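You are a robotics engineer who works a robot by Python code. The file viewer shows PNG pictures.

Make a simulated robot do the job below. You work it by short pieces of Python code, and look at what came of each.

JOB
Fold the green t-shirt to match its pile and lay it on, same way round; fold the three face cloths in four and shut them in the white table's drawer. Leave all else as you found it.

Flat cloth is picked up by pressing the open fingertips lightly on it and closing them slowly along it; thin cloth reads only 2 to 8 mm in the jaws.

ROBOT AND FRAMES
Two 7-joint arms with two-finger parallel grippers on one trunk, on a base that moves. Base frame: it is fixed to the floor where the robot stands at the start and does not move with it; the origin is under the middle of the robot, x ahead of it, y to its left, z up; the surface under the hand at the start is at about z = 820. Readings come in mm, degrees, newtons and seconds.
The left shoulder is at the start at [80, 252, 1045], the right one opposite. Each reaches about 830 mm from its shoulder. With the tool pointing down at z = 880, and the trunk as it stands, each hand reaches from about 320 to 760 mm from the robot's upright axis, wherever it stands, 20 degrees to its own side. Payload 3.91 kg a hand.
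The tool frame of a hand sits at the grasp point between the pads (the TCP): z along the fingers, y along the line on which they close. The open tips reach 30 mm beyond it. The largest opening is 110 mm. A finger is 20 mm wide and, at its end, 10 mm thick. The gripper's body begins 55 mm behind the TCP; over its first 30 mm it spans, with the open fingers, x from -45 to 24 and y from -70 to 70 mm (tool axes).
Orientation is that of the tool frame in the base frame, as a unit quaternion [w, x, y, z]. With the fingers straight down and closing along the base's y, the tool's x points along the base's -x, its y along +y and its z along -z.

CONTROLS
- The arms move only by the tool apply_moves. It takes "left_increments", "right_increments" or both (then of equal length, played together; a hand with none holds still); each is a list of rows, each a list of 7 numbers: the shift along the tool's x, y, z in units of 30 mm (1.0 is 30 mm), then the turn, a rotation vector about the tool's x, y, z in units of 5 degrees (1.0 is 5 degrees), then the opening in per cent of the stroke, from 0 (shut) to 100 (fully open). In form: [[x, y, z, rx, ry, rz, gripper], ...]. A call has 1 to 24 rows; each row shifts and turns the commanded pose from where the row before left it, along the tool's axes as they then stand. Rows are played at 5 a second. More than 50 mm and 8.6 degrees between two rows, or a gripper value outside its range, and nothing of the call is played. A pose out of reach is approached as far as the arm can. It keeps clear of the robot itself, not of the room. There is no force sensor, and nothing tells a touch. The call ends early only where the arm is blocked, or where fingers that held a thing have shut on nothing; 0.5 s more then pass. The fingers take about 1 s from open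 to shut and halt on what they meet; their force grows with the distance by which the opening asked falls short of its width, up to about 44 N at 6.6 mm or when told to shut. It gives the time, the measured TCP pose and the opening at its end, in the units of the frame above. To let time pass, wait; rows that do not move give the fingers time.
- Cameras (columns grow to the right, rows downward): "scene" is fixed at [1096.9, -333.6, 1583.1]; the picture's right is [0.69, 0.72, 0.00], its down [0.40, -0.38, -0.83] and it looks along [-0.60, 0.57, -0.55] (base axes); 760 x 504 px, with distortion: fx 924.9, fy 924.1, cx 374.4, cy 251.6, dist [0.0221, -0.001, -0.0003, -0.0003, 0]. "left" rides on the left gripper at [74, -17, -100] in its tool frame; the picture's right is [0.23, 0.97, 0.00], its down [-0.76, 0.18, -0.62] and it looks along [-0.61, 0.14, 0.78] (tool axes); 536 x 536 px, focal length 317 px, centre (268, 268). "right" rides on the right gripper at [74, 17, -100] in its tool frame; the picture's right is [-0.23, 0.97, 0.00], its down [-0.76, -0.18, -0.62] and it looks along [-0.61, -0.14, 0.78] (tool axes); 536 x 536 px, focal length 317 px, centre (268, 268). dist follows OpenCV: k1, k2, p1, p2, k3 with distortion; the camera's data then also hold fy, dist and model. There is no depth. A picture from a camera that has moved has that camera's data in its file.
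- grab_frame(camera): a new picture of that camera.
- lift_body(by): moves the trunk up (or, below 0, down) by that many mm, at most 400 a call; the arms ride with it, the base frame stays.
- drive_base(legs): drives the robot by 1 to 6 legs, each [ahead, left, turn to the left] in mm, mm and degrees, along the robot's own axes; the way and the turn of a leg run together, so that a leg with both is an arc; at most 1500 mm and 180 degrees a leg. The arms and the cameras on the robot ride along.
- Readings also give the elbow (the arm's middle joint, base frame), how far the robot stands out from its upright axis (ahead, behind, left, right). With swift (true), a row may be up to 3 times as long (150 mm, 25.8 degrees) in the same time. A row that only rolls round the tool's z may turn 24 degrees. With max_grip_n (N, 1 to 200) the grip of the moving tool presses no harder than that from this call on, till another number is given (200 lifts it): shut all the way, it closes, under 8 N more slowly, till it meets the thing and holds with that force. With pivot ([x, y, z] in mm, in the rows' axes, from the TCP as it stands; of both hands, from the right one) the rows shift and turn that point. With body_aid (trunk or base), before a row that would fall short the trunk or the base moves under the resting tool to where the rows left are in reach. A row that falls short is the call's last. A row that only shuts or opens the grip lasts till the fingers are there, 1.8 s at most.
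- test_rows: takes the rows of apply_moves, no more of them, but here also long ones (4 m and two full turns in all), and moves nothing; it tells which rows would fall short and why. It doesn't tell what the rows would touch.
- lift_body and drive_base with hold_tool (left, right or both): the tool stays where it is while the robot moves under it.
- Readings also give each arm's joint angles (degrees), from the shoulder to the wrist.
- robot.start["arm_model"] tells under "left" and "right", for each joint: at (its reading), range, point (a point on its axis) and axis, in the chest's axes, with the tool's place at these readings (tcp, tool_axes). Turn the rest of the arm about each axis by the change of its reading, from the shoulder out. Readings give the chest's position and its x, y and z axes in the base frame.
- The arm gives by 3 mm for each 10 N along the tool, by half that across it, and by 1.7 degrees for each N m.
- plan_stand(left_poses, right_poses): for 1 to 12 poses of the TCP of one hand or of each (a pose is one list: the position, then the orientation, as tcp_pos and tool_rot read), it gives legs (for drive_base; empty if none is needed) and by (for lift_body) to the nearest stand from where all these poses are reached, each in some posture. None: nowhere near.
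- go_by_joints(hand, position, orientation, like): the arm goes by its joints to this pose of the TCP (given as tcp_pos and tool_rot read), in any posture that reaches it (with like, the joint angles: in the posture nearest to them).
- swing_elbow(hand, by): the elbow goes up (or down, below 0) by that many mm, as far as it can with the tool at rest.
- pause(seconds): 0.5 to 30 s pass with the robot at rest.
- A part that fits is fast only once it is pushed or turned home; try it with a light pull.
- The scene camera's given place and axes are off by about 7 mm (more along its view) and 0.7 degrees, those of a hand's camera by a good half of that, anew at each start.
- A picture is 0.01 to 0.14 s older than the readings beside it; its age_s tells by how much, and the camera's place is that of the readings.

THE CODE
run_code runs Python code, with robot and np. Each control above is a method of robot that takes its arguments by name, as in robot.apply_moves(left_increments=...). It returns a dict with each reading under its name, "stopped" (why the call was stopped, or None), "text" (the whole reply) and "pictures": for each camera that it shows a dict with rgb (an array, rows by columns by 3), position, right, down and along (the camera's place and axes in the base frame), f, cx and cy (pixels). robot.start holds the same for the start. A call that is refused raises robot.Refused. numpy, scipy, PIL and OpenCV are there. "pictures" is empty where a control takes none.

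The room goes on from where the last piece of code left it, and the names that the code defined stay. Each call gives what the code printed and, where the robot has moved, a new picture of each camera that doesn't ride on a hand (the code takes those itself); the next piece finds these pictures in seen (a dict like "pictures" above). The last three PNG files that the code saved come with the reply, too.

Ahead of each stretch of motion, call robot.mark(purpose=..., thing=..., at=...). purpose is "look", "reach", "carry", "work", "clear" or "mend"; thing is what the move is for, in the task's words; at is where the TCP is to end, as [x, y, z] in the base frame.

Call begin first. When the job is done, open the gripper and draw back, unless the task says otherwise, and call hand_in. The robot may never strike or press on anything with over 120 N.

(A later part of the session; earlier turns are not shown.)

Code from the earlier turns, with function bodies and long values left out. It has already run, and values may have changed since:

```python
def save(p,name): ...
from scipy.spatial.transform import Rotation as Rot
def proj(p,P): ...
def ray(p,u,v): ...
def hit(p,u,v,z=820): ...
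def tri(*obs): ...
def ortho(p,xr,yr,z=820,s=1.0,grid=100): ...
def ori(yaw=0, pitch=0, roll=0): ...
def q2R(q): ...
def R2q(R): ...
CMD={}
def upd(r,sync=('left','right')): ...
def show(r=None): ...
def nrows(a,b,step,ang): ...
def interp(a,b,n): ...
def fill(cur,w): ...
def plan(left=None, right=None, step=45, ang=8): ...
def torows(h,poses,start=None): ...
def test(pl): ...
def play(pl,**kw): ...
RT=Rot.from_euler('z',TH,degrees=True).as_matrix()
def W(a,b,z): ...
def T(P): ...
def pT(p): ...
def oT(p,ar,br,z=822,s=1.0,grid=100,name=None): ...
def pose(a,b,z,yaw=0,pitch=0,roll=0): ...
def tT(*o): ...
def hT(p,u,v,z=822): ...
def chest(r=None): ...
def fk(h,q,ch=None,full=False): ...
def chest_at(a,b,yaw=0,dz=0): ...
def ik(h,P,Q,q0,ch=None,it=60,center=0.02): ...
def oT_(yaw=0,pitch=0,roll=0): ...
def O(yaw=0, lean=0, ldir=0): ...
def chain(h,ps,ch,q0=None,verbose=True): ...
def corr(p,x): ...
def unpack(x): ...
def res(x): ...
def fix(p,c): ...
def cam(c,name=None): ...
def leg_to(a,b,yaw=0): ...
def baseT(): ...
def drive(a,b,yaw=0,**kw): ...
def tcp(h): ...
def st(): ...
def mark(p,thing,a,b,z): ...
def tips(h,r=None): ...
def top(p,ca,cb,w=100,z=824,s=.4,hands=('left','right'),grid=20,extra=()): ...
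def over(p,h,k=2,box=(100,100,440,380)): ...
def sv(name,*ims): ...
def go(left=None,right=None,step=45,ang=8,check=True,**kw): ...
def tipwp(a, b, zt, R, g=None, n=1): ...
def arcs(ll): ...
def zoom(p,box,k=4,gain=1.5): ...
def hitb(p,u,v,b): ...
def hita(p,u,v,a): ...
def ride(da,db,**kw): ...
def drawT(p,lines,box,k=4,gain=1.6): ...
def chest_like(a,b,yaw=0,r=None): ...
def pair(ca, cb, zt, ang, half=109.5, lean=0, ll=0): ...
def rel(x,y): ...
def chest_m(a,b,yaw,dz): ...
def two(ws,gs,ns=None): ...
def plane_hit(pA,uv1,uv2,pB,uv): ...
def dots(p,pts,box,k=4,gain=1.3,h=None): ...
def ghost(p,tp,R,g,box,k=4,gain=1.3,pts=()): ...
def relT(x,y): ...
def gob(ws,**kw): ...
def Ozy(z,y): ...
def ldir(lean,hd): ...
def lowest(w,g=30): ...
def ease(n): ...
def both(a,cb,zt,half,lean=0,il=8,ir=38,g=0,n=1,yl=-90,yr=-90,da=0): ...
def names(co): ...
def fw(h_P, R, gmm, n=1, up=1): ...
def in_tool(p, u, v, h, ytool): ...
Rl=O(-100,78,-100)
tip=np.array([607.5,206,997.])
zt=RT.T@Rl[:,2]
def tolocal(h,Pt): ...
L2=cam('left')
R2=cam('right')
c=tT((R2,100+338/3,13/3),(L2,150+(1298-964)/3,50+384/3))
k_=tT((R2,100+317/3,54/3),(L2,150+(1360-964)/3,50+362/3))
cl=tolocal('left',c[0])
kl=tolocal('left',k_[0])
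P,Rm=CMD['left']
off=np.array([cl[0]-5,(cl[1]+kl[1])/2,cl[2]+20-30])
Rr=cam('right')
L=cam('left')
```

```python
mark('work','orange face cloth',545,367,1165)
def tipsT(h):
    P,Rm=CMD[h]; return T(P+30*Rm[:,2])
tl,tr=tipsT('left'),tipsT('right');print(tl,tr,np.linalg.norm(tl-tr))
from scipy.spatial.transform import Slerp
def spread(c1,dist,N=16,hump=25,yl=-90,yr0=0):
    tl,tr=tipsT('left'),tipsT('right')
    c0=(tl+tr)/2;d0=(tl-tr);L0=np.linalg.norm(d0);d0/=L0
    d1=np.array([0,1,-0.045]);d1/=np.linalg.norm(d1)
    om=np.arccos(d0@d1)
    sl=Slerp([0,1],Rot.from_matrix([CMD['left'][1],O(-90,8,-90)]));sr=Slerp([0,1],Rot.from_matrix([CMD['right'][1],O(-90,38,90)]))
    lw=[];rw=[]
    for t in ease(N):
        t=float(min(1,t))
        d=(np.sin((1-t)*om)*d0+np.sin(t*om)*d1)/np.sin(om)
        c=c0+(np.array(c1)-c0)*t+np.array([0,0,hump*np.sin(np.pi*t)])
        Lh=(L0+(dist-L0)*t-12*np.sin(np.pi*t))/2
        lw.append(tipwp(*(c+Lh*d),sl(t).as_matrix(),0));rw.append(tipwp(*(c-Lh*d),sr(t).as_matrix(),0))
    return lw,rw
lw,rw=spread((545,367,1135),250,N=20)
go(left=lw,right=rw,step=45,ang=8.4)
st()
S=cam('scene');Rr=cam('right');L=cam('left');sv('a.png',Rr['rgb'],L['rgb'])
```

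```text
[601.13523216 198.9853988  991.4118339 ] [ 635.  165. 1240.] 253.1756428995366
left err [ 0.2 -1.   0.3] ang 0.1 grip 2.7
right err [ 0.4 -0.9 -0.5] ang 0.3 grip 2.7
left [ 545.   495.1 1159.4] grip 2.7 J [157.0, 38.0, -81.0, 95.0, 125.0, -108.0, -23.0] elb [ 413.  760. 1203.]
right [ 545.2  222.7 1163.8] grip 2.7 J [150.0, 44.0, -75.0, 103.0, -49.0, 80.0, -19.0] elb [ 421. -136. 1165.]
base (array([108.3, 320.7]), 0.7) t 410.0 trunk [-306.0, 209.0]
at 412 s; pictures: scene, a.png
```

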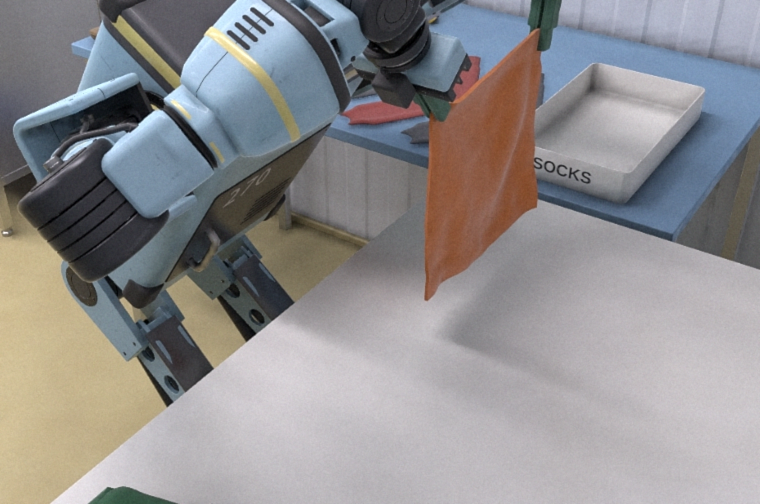

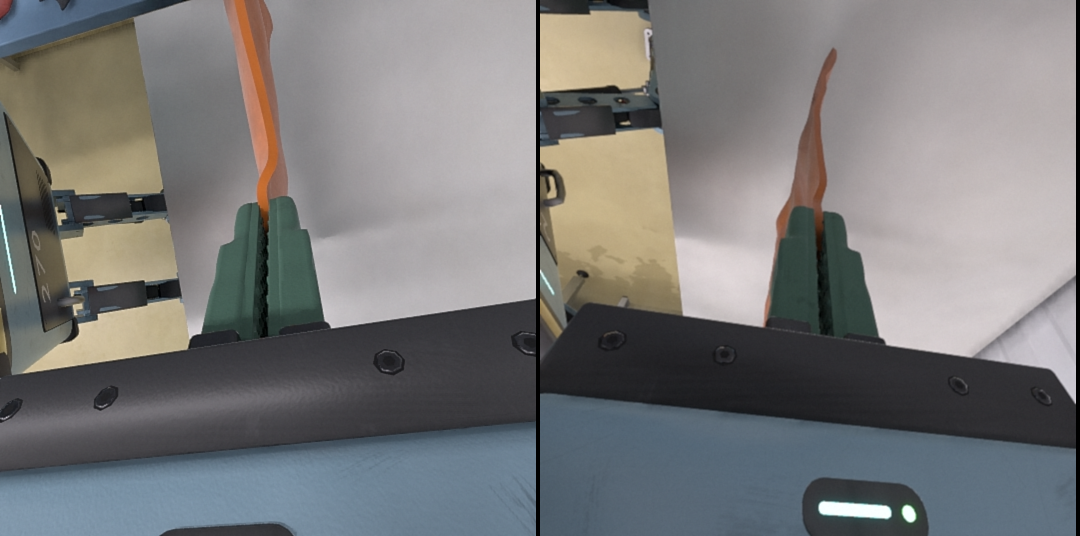

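```python
def b2(*a,dz=-11,dxl=0,**k):
    l_,r_=both(*a,**k)
    return ((l_[0]+W(dxl,0,dz),)+tuple(l_[1:]),r_)
CB=367;HF=125
print(both(530,CB,1120,HF)[0][0],tipwp(530,CB+HF,1120,O(-90,8,-90))[0])
gob([b2(528,CB,1118,HF,n=2),b2(522,CB,1099,HF,n=2),b2(562,CB,1072,HF,n=3),b2(627,CB,1030,HF),b2(765,CB,907,HF)],step=30)
st()
S=cam('scene');Rr=cam('right');L=cam('left');sv('a.png',Rr['rgb'],L['rgb']);sv('b.png',np.array(top(S,640,375,190,823,0.5)),np.array(top(Rr,640,375,190,823,0.5)))
```

```text
[ 406.90228921  601.26562284 1149.70804206] [ 406.90228921  601.26562284 1149.70804206]
left err [ 0.5 -1.5  0.6] ang 0.4 grip 2.7
right err [ 0.6 -1.8  0.4] ang 0.3 grip 2.7
left [765.2 494.6 926.3] grip 2.7 J [131.0, 22.0, -92.0, 58.0, 102.0, -90.0, -54.0] elb [ 500.  674. 1088.]
right [765.2 221.7 931. ] grip 2.7 J [124.0, 27.0, -85.0, 63.0, -61.0, 74.0, -57.0] elb [ 501.  -50. 1052.]
base (array([108.3, 320.7]), 0.7) t 415.7 trunk [-306.0, 209.0]
at 416 s; pictures: scene, a.png, b.png
```

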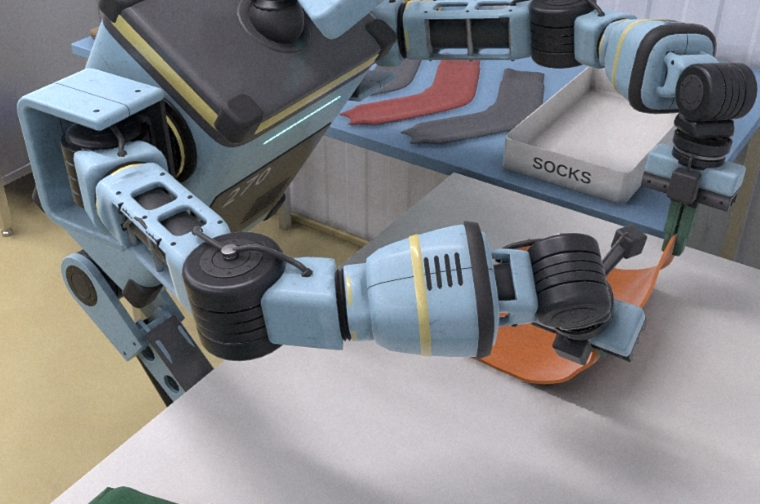

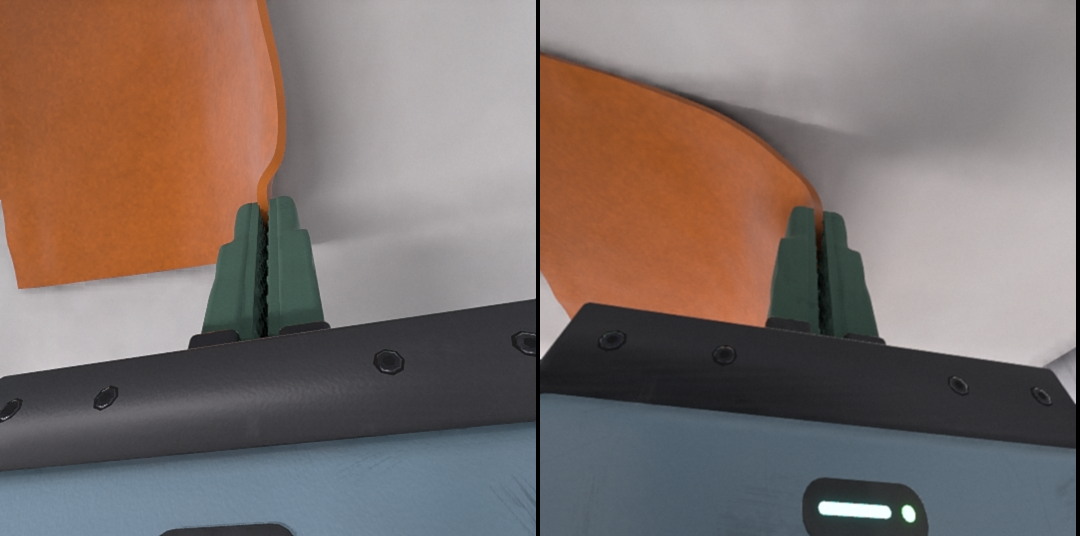

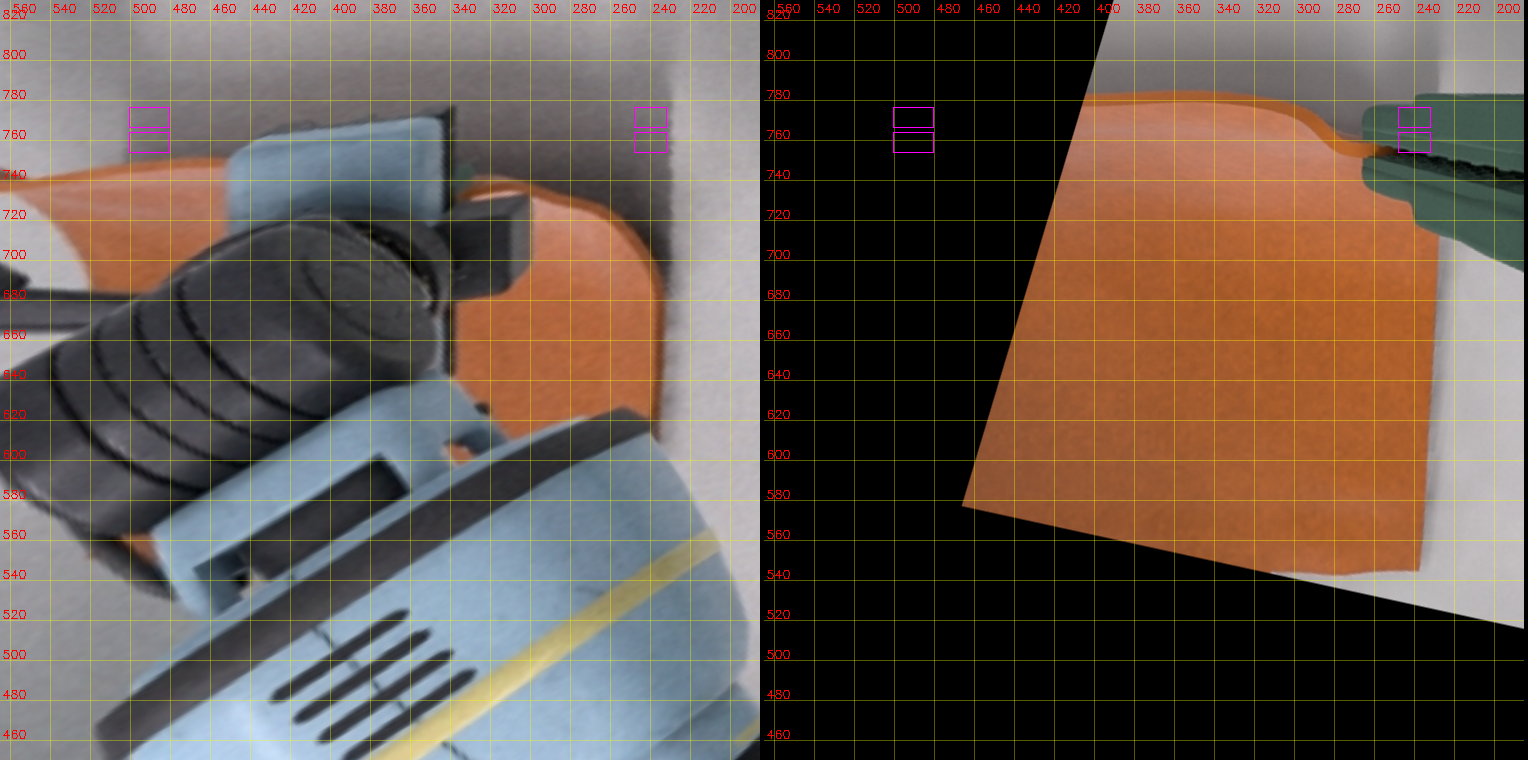

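```python
print([hT(L,*uv,823) for uv in ((0,54),(100,78),(0,266),(30,315))])
gob([b2(728,CB+1,937,HF,4),b2(680,CB+2,947,HF,11),b2(626,CB+4,927,HF,19,dz=-9,dxl=4),b2(582,CB+6,887,HF,25,dz=-6,dxl=8,n=2)],step=30)
st()
S=cam('scene');Rr=cam('right');L=cam('left');sv('a.png',Rr['rgb'],L['rgb']);sv('b.png',np.array(top(L,600,480,100,823,0.3)),np.array(top(Rr,600,280,100,823,0.3)))
```

```text
[array([610.5, 511.6, 823. ]), array([660.8, 511.5, 823. ]), array([546.5, 331. , 823. ]), array([548.9, 253.9, 823. ])]
left err [ 0.4 -1.1  1. ] ang 0.1 grip 2.7
right err [ 0.6 -1.  -0. ] ang 0.4 grip 2.7
left [577.5 501.  908.9] grip 2.7 J [137.0, 52.0, -97.0, 131.0, 76.0, -75.0, -10.0] elb [ 405.  821. 1090.]
right [572.3 228.5 908.4] grip 2.7 J [127.0, 55.0, -93.0, 131.0, -104.0, 46.0, -15.0] elb [ 409. -180. 1050.]
base (array([108.3, 320.6]), 0.7) t 418.4 trunk [-306.0, 209.0]
at 419 s; pictures: scene, a.png, b.png
```

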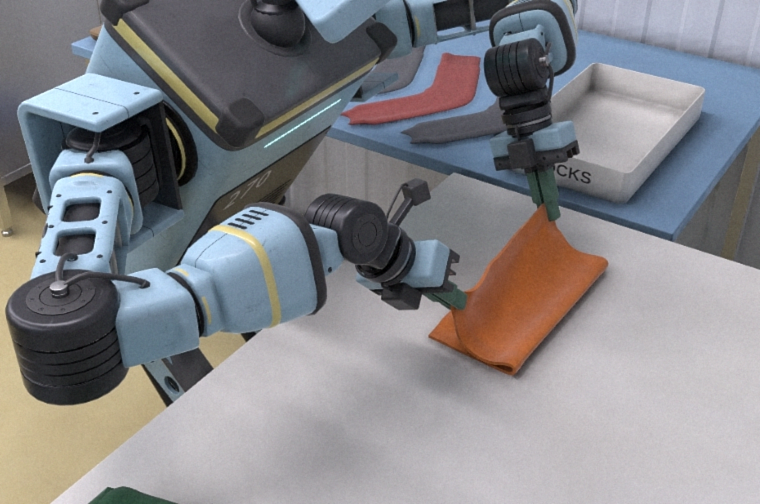

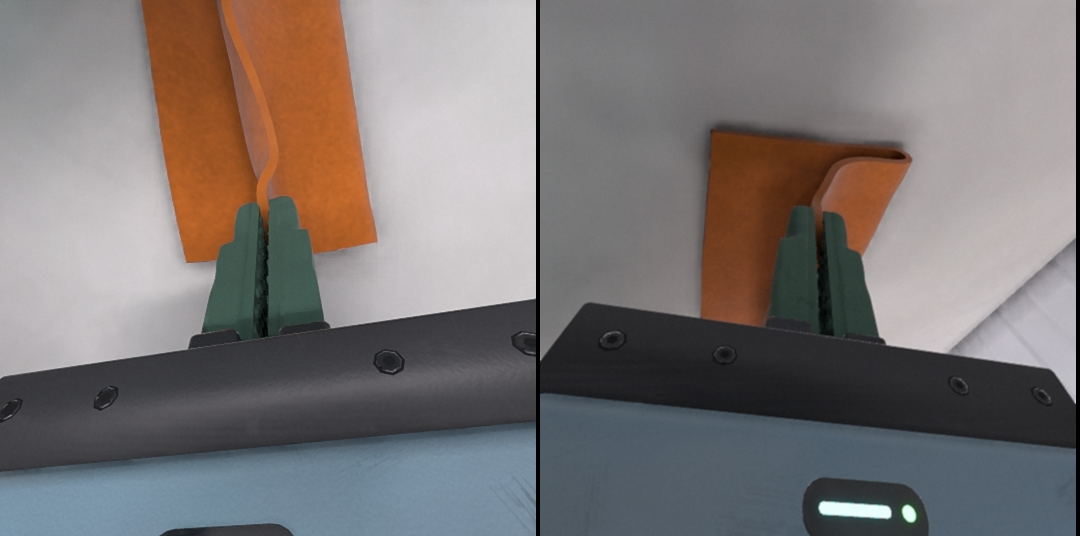

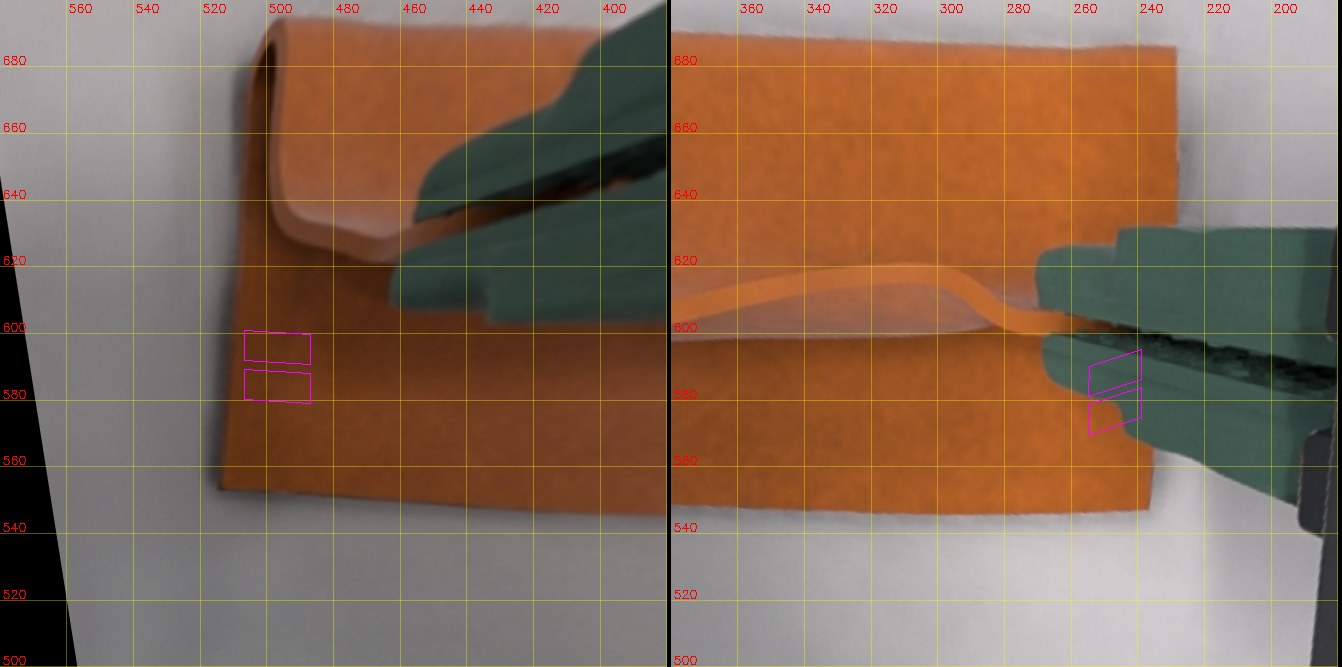

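```python
CB=375.5;HF=127.5
gob([b2(560,CB,845,HF,28,n=3,dz=0,dxl=16)],step=30)
mark('clear','orange face cloth',570,375,930)
gob([b2(558,CB,847,HF,27,g=14,n=3,dz=0,dxl=15),b2(547,CB,862,HF+4,23,g=20,n=2,dz=2,dxl=10)],step=30)
go(left=[tipwp(562,525,920,O(-88,10,-20),30),tipwp(570,570,975,O(-75,12,-80),30)],right=[tipwp(565,255,915,O(-80,22,70),42),tipwp(606,355,925,O(-15,4,70),55)],step=40)
st()
S=cam('scene');Rr=cam('right');L=cam('left');sv('a.png',Rr['rgb'],L['rgb']);sv('b.png',np.array(top(L,620,375,170,826,0.45)),np.array(top(Rr,620,375,170,826,0.45)))
```

```text
left err [ 0.8 -0.9  0.5] ang 0.4 grip 2.7
right err [ 0.9 -0.4  0.4] ang 0.3 grip 2.7
left err [0.1 0.2 1.5] ang 0.2 grip 22.2
right err [ 0.7 -1.2 -0.3] ang 0.3 grip 21.6
left err [ 0.7 -0.4  0.5] ang 0.2 grip 33.3
right err [ 1.9 -1.2 -0. ] ang 0.2 grip 59.4
left [ 569.5  575.6 1004.8] grip 33.3 J [145.0, 58.0, -89.0, 112.0, 112.0, -92.0, -19.0] elb [ 369.  843. 1113.]
right [606.9 351.5 954.9] grip 59.4 J [138.0, 10.0, -90.0, 88.0, -77.0, 89.0, -87.0] elb [ 513.   45. 1121.]
base (array([108.3, 320.6]), 0.7) t 425.1 trunk [-301.0, 213.0]
at 425 s; pictures: scene, a.png, b.png
```

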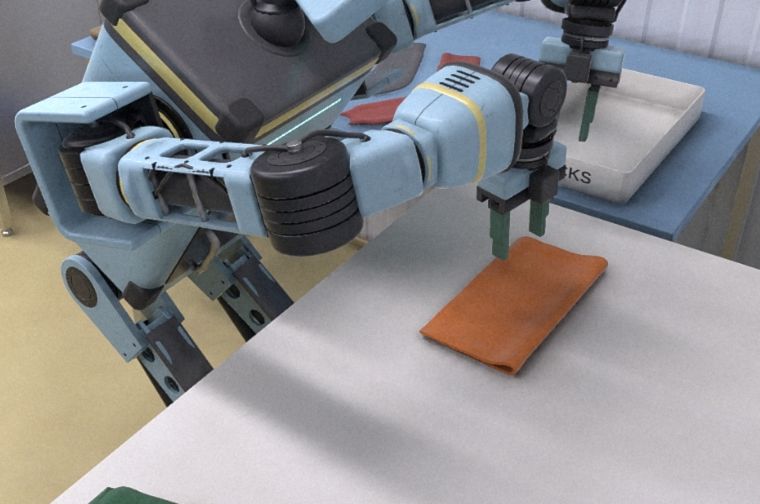

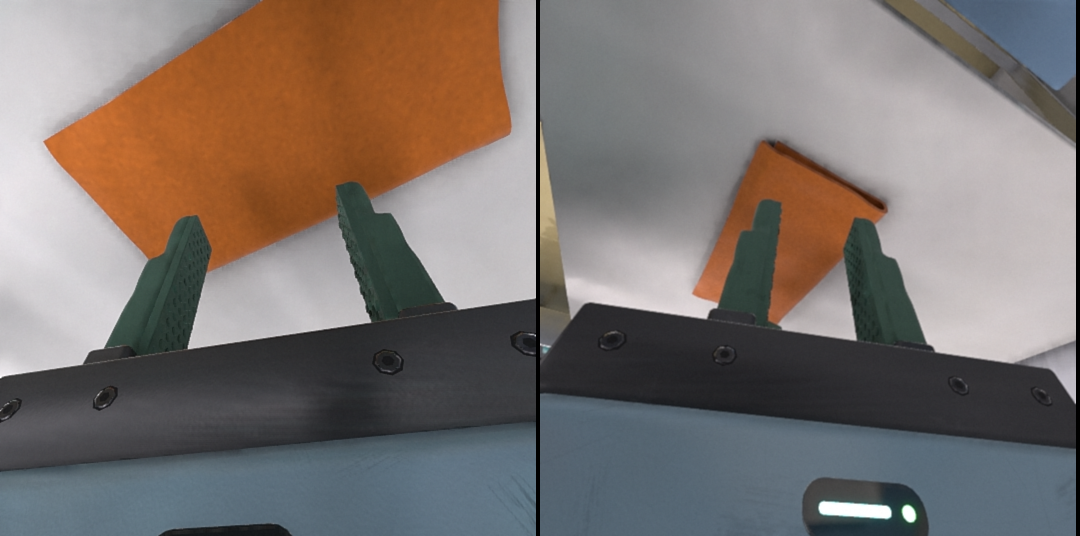

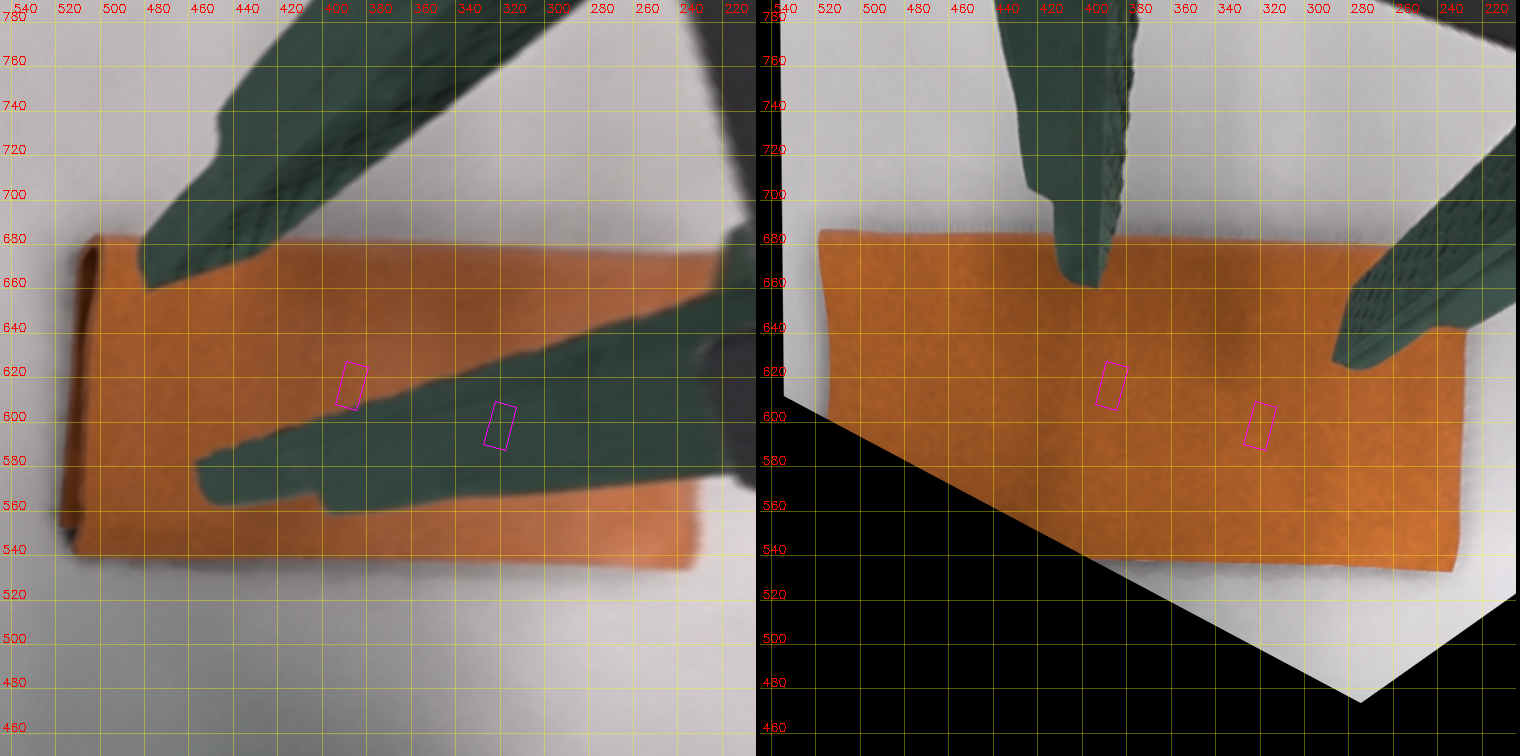

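```python
mark('reach','orange face cloth',611,372,854)
Rq=O(-1.6)
go(right=[tipwp(611,372,850,Rq,55),tipwp(611,372,824.5,Rq,55,3)],step=30)
st()
Rr=cam('right');sv('a.png',Rr['rgb'])
```

```text
right err [ 1.9 -0.8  2.6] ang 0.5 grip 59.1
left [ 569.1  575.4 1005.1] grip 33.3 J [145.0, 58.0, -89.0, 112.0, 112.0, -92.0, -19.0] elb [ 369.  843. 1114.]
right [612.7 370.8 857.1] grip 59.1 J [130.0, 5.0, -97.0, 83.0, -83.0, 84.0, -100.0] elb [ 522.   77. 1074.]
base (array([108.3, 320.6]), 0.7) t 426.8 trunk [-301.0, 213.0]
at 427 s; pictures: scene, a.png
```

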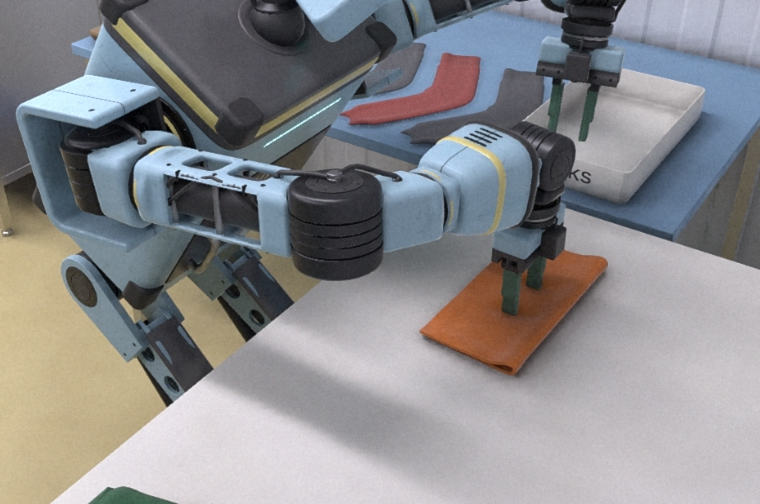

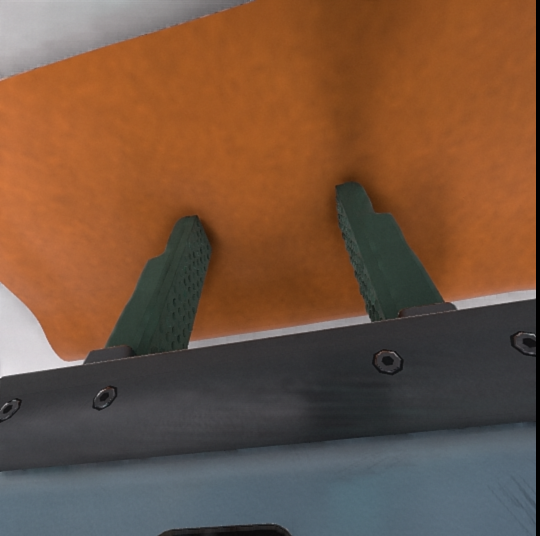

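```python
mark('work','orange face cloth',600,372,1060)
go(right=[tipwp(611,372,824.5,Rq,0,10)],step=30)
st()
Rr=cam('right');sv('a.png',Rr['rgb'])
```

```text
right err [ 1.9 -0.8  2.1] ang 0.4 grip 7.2
left [ 569.1  575.3 1005.1] grip 33.3 J [145.0, 58.0, -89.0, 112.0, 112.0, -92.0, -19.0] elb [ 369.  843. 1114.]
right [612.7 370.8 856.6] grip 7.2 J [130.0, 5.0, -97.0, 83.0, -83.0, 84.0, -100.0] elb [ 522.   76. 1073.]
base (array([108.3, 320.6]), 0.7) t 430.9 trunk [-301.0, 213.0]
at 431 s; pictures: scene, a.png
```

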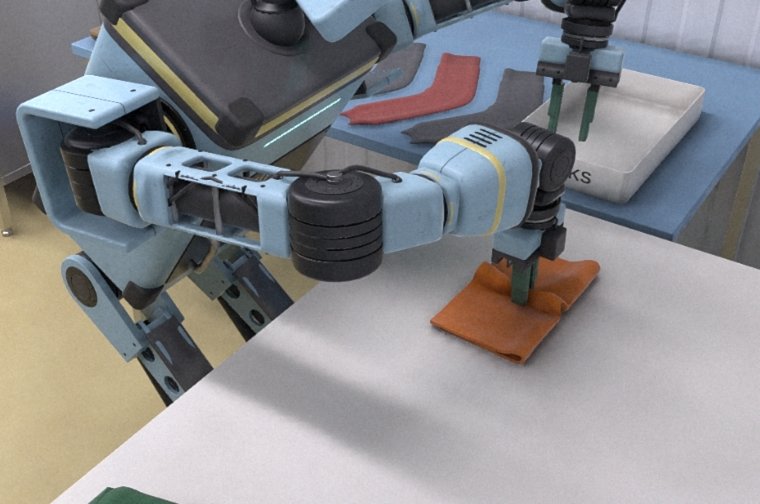

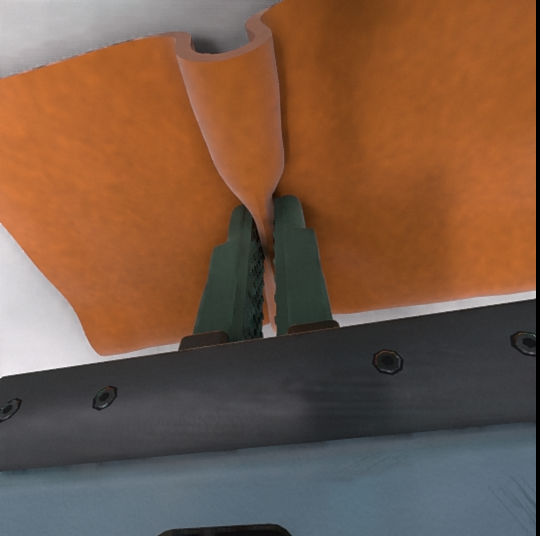

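```python
go(right=[tipwp(611,372,850,Rq,0,3),tipwp(608,365,920,Rq,0,4)],step=25)
st()
Rr=cam('right');L=cam('left');sv('a.png',Rr['rgb'],L['rgb'])
```

```text
right err [ 1.9 -1.3  0.4] ang 0.4 grip 7.2
left [ 569.5  575.5 1004.8] grip 33.3 J [145.0, 58.0, -89.0, 112.0, 112.0, -92.0, -19.0] elb [ 369.  843. 1114.]
right [609.5 363.3 950.4] grip 7.2 J [137.0, 6.0, -90.0, 83.0, -77.0, 92.0, -101.0] elb [ 514.   70. 1119.]
base (array([108.3, 320.6]), 0.7) t 432.8 trunk [-301.0, 213.0]
at 433 s; pictures: scene, a.png
```

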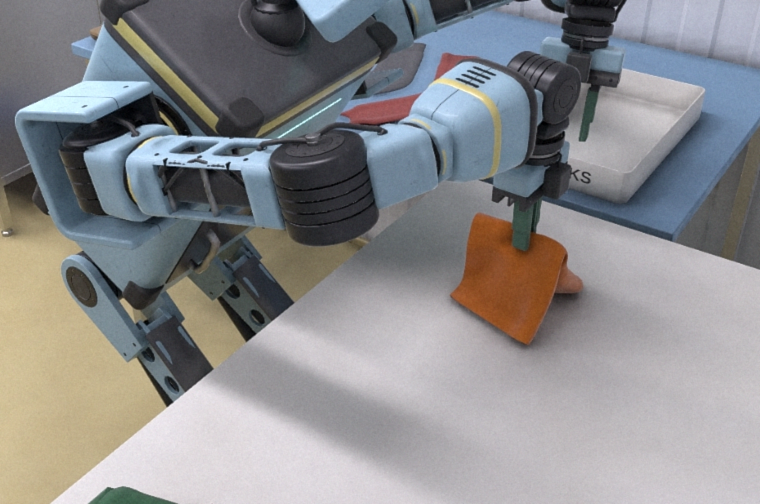

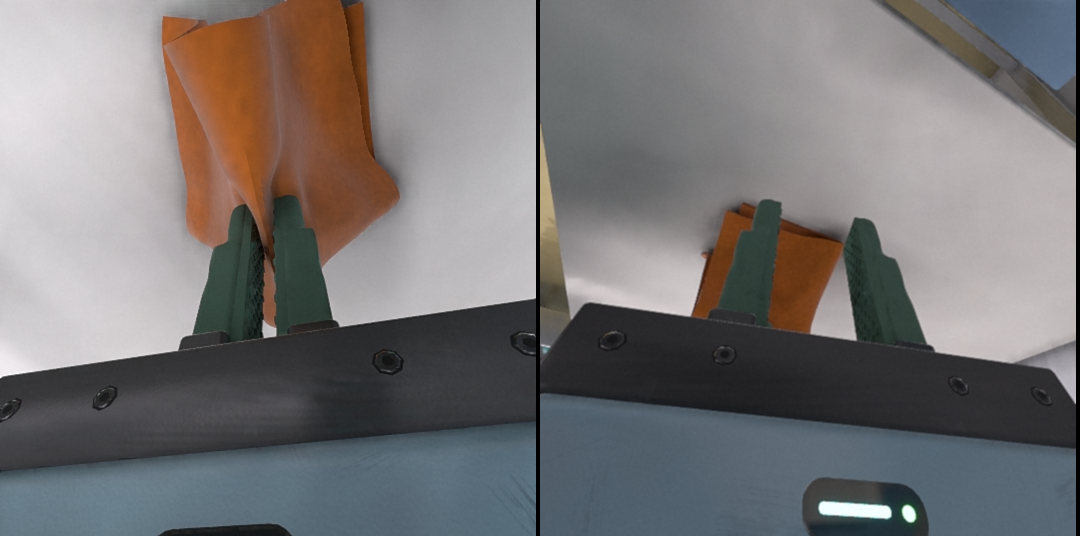

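```python
mark('carry','orange face cloth',272,-440,740)
go(right=[tipwp(595,350,975,Rq,0,2),tipwp(525,285,1000,O(0,10,90),0,4)],step=25)
st()
S=cam('scene');Rr=cam('right');L=cam('left');sv('a.png',Rr['rgb'],L['rgb'])
ch_=chest_at(-120,-180)
chain('right',[tipwp(297,-216,1000,O(0,10,90))[:2],tipwp(272,-225,905,O(0,30,90))[:2],tipwp(272,-240,822,O(0,38,90))[:2],tipwp(272,-325,780,O(0,42,90))[:2],tipwp(272,-432,719,O(0,45,90))[:2],tipwp(272,-480,775,O(0,35,90))[:2],tipwp(272,-480,915,O(0,15,90))[:2]],ch_)
```

```text
right err [ 0.7 -0.9 -0.2] ang 0.4 grip 7.2
left [ 569.6  576.  1004.6] grip 33.3 J [145.0, 58.0, -89.0, 112.0, 113.0, -92.0, -19.0] elb [ 370.  843. 1113.]
right [ 525.5  278.8 1029.3] grip 7.2 J [143.0, 27.0, -80.0, 110.0, -67.0, 91.0, -92.0] elb [ 482.  -51. 1145.]
base (array([108.3, 320.7]), 0.7) t 435.1 trunk [-301.0, 213.0]
right [ 297. -221. 1030.] [141.  26. -80. 110. -68.  91. -92.] 0.0 0.0 elb [ 258. -552. 1147.]
right [ 272. -240.  931.] [122.  42. -78. 129. -82.  69. -93.] 0.0 0.0 elb [ 228. -636. 1044.]
right [ 272. -258.  846.] [ 106.   51.  -81.  131.  -93.   57. -102.] 0.0 0.0 elb [ 187. -672.  980.]
right [ 272. -345.  802.] [  95.   67.  -78.  130.  -83.   50. -128.] 0.0 0.0 elb [ 103. -729.  976.]
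right [ 272. -453.  740.] [  79.   79.  -73.  117.  -64.   48. -164.] 0.0 0.0 elb [  37. -754.  985.]
right [ 272. -497.  800.] [  86.   85.  -68.  122.  -69.   60. -155.] 0.0 0.0 elb [  14. -763. 1020.]
right [ 272. -488.  944.] [ 108.   76.  -56.  128.  -72.   95. -126.] 0.0 0.0 elb [  70. -750. 1033.]
at 437 s; pictures: scene, a.png
```

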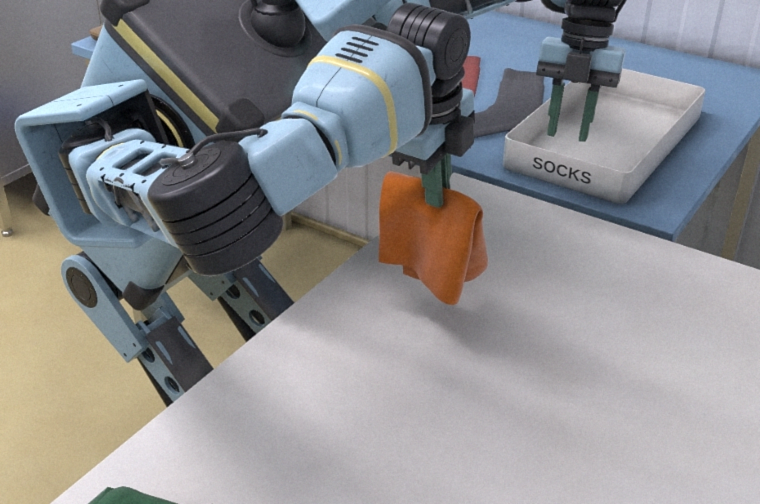

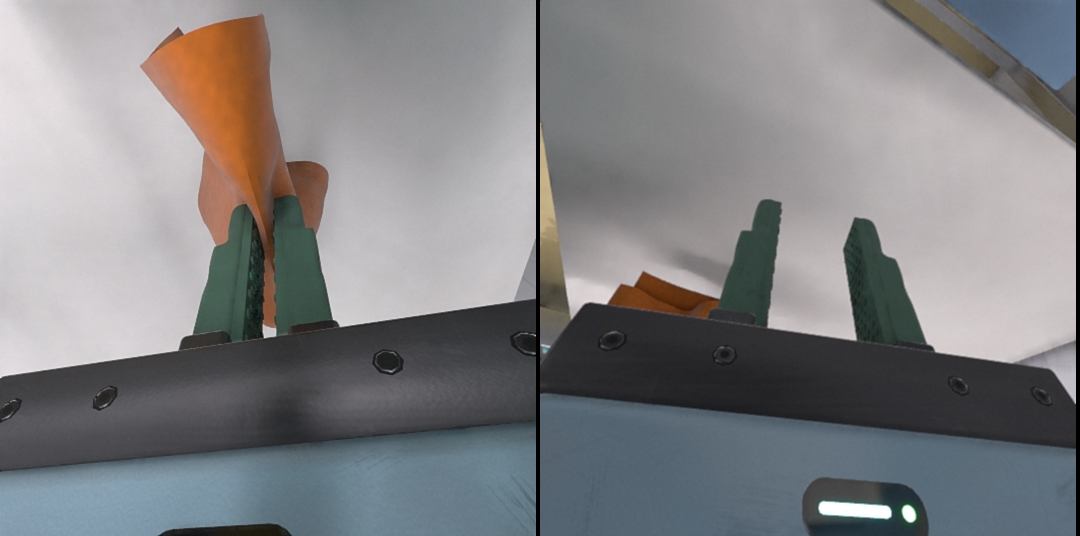

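```python
ch_=chest_at(-120,-240)
chain('right',[tipwp(297,-276,1000,O(0,10,90))[:2],tipwp(272,-228,905,O(0,30,90))[:2],tipwp(272,-240,822,O(0,38,90))[:2],tipwp(272,-325,780,O(0,42,90))[:2],tipwp(272,-432,719,O(0,45,90))[:2],tipwp(272,-480,775,O(0,35,90))[:2]],ch_)
drive(-120,-240,0)
st()
go(right=[tipwp(278,-245,950,O(0,22,90),0,2),tipwp(272,-226,900,O(0,30,90),0,3)],step=25)
st()
Rr=cam('right');L=cam('left');sv('a.png',Rr['rgb'],L['rgb'])
```

```text
right [ 297. -281. 1030.] [141.  26. -80. 110. -68.  91. -92.] 0.0 0.0 elb [ 258. -612. 1147.]
right [ 272. -243.  931.] [123.  32. -80. 125. -86.  68. -86.] 0.0 0.0 elb [ 261. -643. 1051.]
right [ 272. -258.  846.] [109.  39. -84. 128. -99.  56. -93.] 0.0 0.0 elb [ 231. -681.  978.]
right [ 272. -345.  802.] [  99.   57.  -83.  130.  -93.   49. -114.] 0.0 0.0 elb [ 152. -756.  962.]
right [ 272. -453.  740.] [  85.   72.  -79.  122.  -75.   44. -150.] 0.0 0.0 elb [  69. -801.  967.]
right [ 272. -497.  800.] [  93.   78.  -74.  127.  -77.   58. -141.] 0.0 0.0 elb [  48. -814. 1003.]
drive stopped None base (array([-129.5, -250.7]), -1.2)
left [ 341.7   -8.  1004.6] grip 33.3 J [145.0, 58.0, -89.0, 112.0, 113.0, -92.0, -19.0] elb [ 149.  264. 1113.]
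right [ 290.  -303.4 1029.1] grip 7.2 J [143.0, 27.0, -80.0, 110.0, -67.0, 91.0, -93.0] elb [ 237. -632. 1145.]
base (array([-129.5, -250.7]), -1.2) t 443.0 trunk [-301.0, 214.0]
right err [-0.7 -1.3 -0.3] ang 0.2 grip 6.9
left [ 341.3   -8.4 1004.8] grip 33.3 J [145.0, 58.0, -89.0, 112.0, 113.0, -92.0, -19.0] elb [ 149.  264. 1113.]
right [ 271.  -242.1  925.7] grip 6.9 J [126.0, 29.0, -83.0, 121.0, -85.0, 66.0, -88.0] elb [ 250. -643. 1058.]
base (array([-129.5, -250.9]), -1.2) t 445.4 trunk [-301.0, 214.0]
at 447 s; pictures: scene, a.png
```

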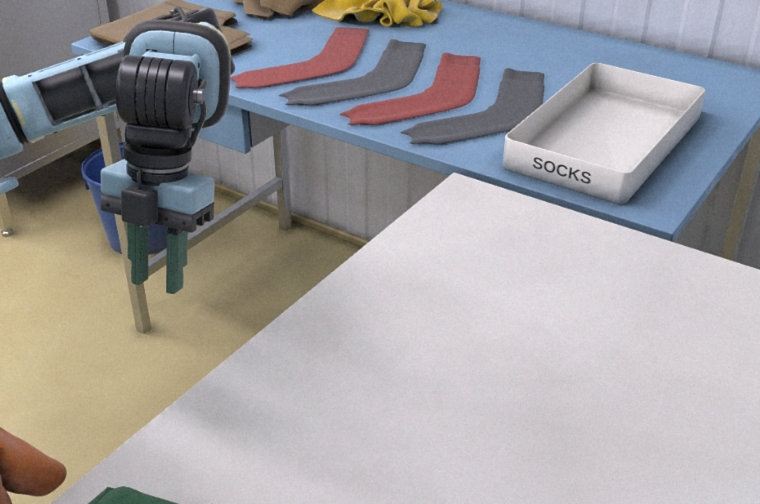

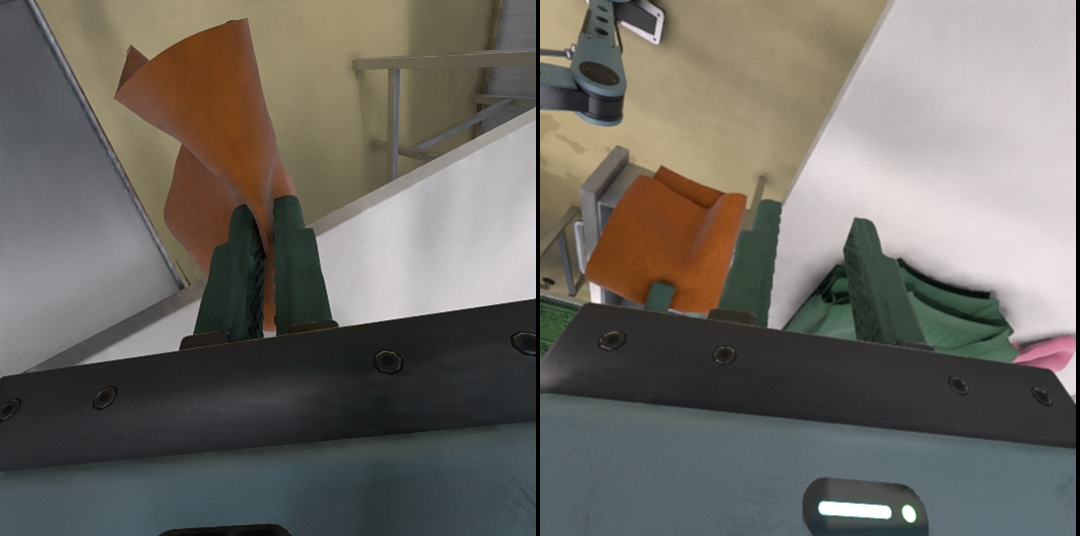

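```python
print('rim',hT(Rr,42,0,780),hT(Rr,185,285,780),'edge',hT(Rr,330,222,820),hT(Rr,530,118,820))
print('cloth near',tT((Rr,114,96),(L,47,278)))
go(right=[tipwp(270,-226,855,O(0,34,90),0,2),tipwp(270,-243,822,O(0,38,90),0,2),tipwp(270,-283,806,O(0,40,90),0,2),tipwp(270,-321,780,O(0,42,90),0,2),tipwp(270,-358,755,O(0,43,90),0,2),tipwp(270,-392,734,O(0,45,90),0,2)],step=25)
st()
Rr=cam('right');L=cam('left');sv('a.png',Rr['rgb'],L['rgb'])
```

```text
rim [ 167.9 -266.   780. ] [ 365.9 -269.8  780. ] edge [ 350.3 -137.   820. ] [354.9 144.9 820. ]
cloth near (array([ 200.7, -262.2,  897.6]), array([7.3, 7.3]))
right err [-0.7 -1.2 -0.2] ang 0.2 grip 6.6
left [ 341.3   -8.4 1004.7] grip 33.3 J [145.0, 58.0, -89.0, 112.0, 113.0, -92.0, -19.0] elb [ 148.  265. 1113.]
right [ 269.  -414.2  755. ] grip 6.6 J [98.0, 65.0, -90.0, 123.0, -80.0, 41.0, -137.0] elb [  97. -792.  968.]
base (array([-129.6, -250.9]), -1.1) t 452.3 trunk [-301.0, 214.0]
at 452 s; pictures: scene, a.png
```

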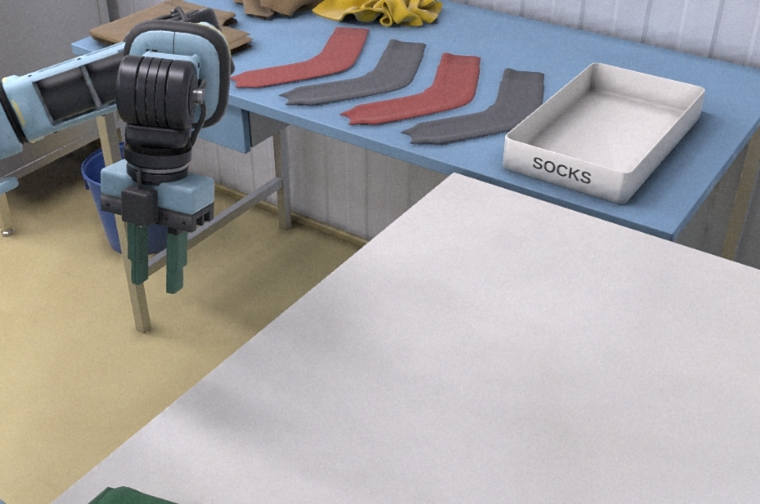

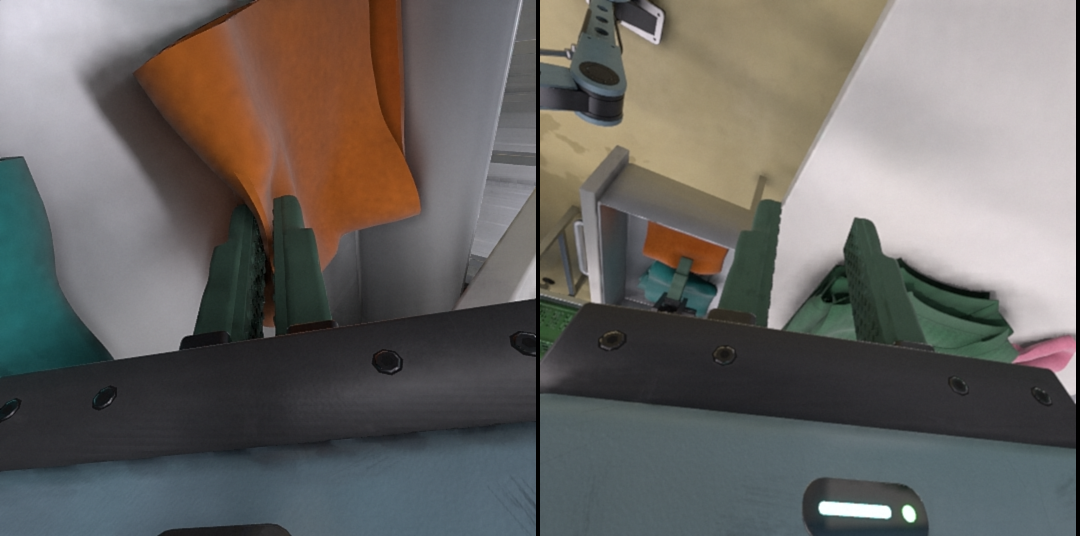

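```python
go(right=[tipwp(270,-421,721,O(0,44,90),0,4)],step=20)
st()
Rr=cam('right');L=cam('left');sv('a.png',Rr['rgb'],np.array(zoom(L,(30,140,230,330),3,1.2)))
```

```text
right err [-1.  -0.9  0.5] ang 0.1 grip 6.6
left [ 341.3   -8.4 1004.8] grip 33.3 J [145.0, 58.0, -89.0, 112.0, 113.0, -92.0, -19.0] elb [ 149.  265. 1113.]
right [ 268.9 -442.5  743.1] grip 6.6 J [96.0, 68.0, -89.0, 121.0, -76.0, 42.0, -144.0] elb [  79. -802.  970.]
base (array([-129.5, -250.9]), -1.2) t 453.6 trunk [-301.0, 214.0]
at 454 s; pictures: scene, a.png
```

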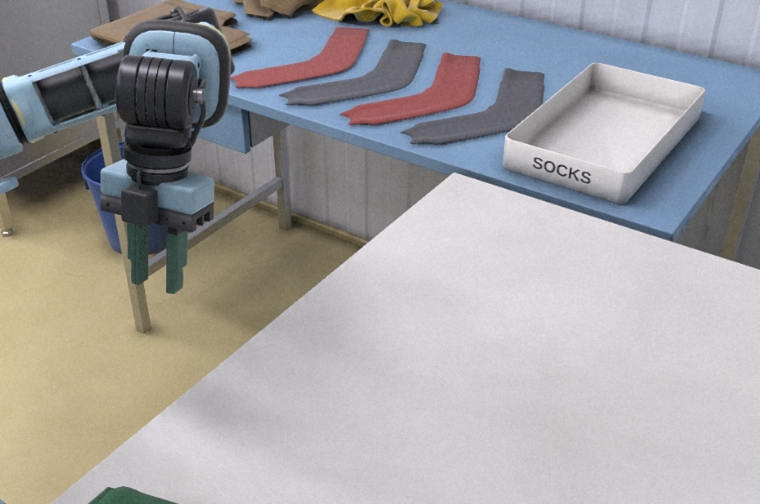

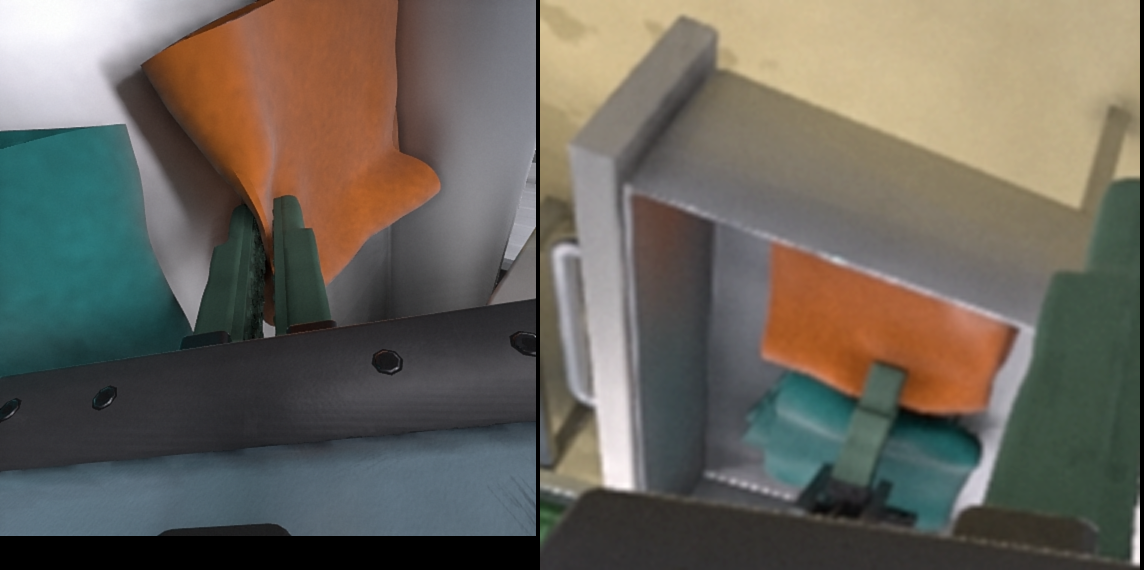

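```python
for bb in (-275,-290,-305,-320): print(hitb(Rr,440,185,bb))
print('wall foot',hT(Rr,391,260,702),hT(Rr,398,20,702),'cloth end',hT(Rr,396,60,712),'teal',hT(Rr,125,125,712),hT(Rr,150,245,712),'fold',hT(Rr,142,65,720))
sv('a.png',np.array(zoom(Rr,(260,0,500,330),3,1.3)))
```

```text
[ 319. -275.  739.]
[ 311. -290.  745.]
[ 302. -305.  751.]
[ 294. -320.  756.]
wall foot [ 404.1 -275.   702. ] [ 217.6 -271.1  702. ] cloth end [ 234.9 -290.8  712. ] teal [ 213.3 -458.5  712. ] [ 253.5 -470.3  712. ] fold [ 199.5 -448.8  720. ]
at 454 s; pictures: a.png
```

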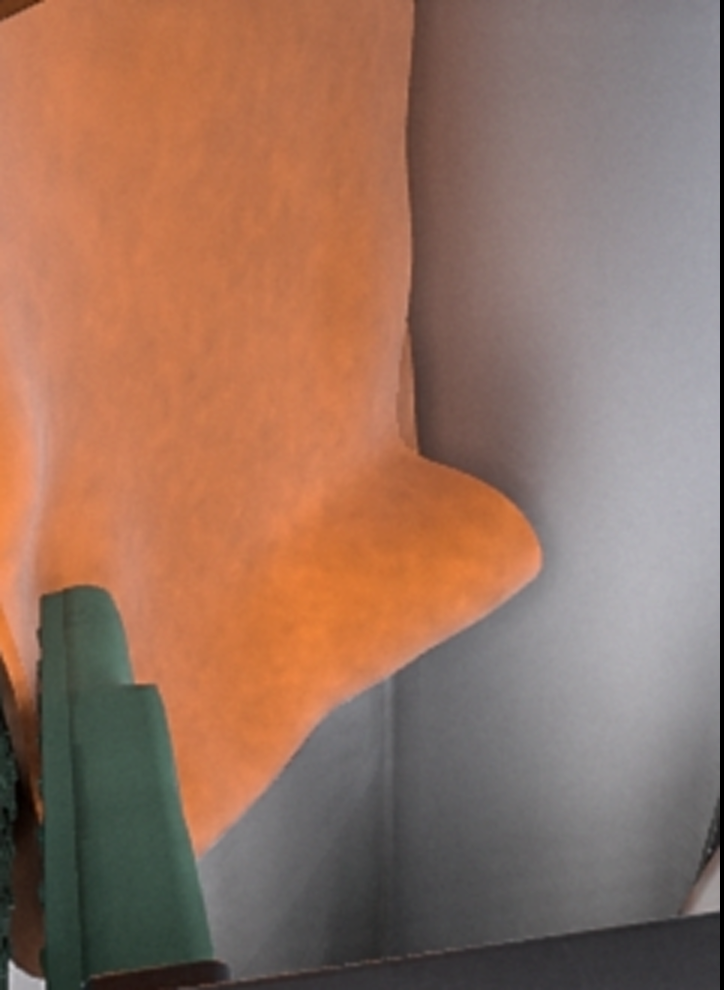

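```python
go(right=[tipwp(270,-438,722,O(0,43,90),0,3)],step=20)
Rr=cam('right');L=cam('left');sv('a.png',Rr['rgb'],np.array(zoom(L,(30,140,230,330),3,1.2)))
```

```text
right err [-0.8 -0.9  0.5] ang 0.2 grip 6.6
at 455 s; pictures: scene, a.png
```

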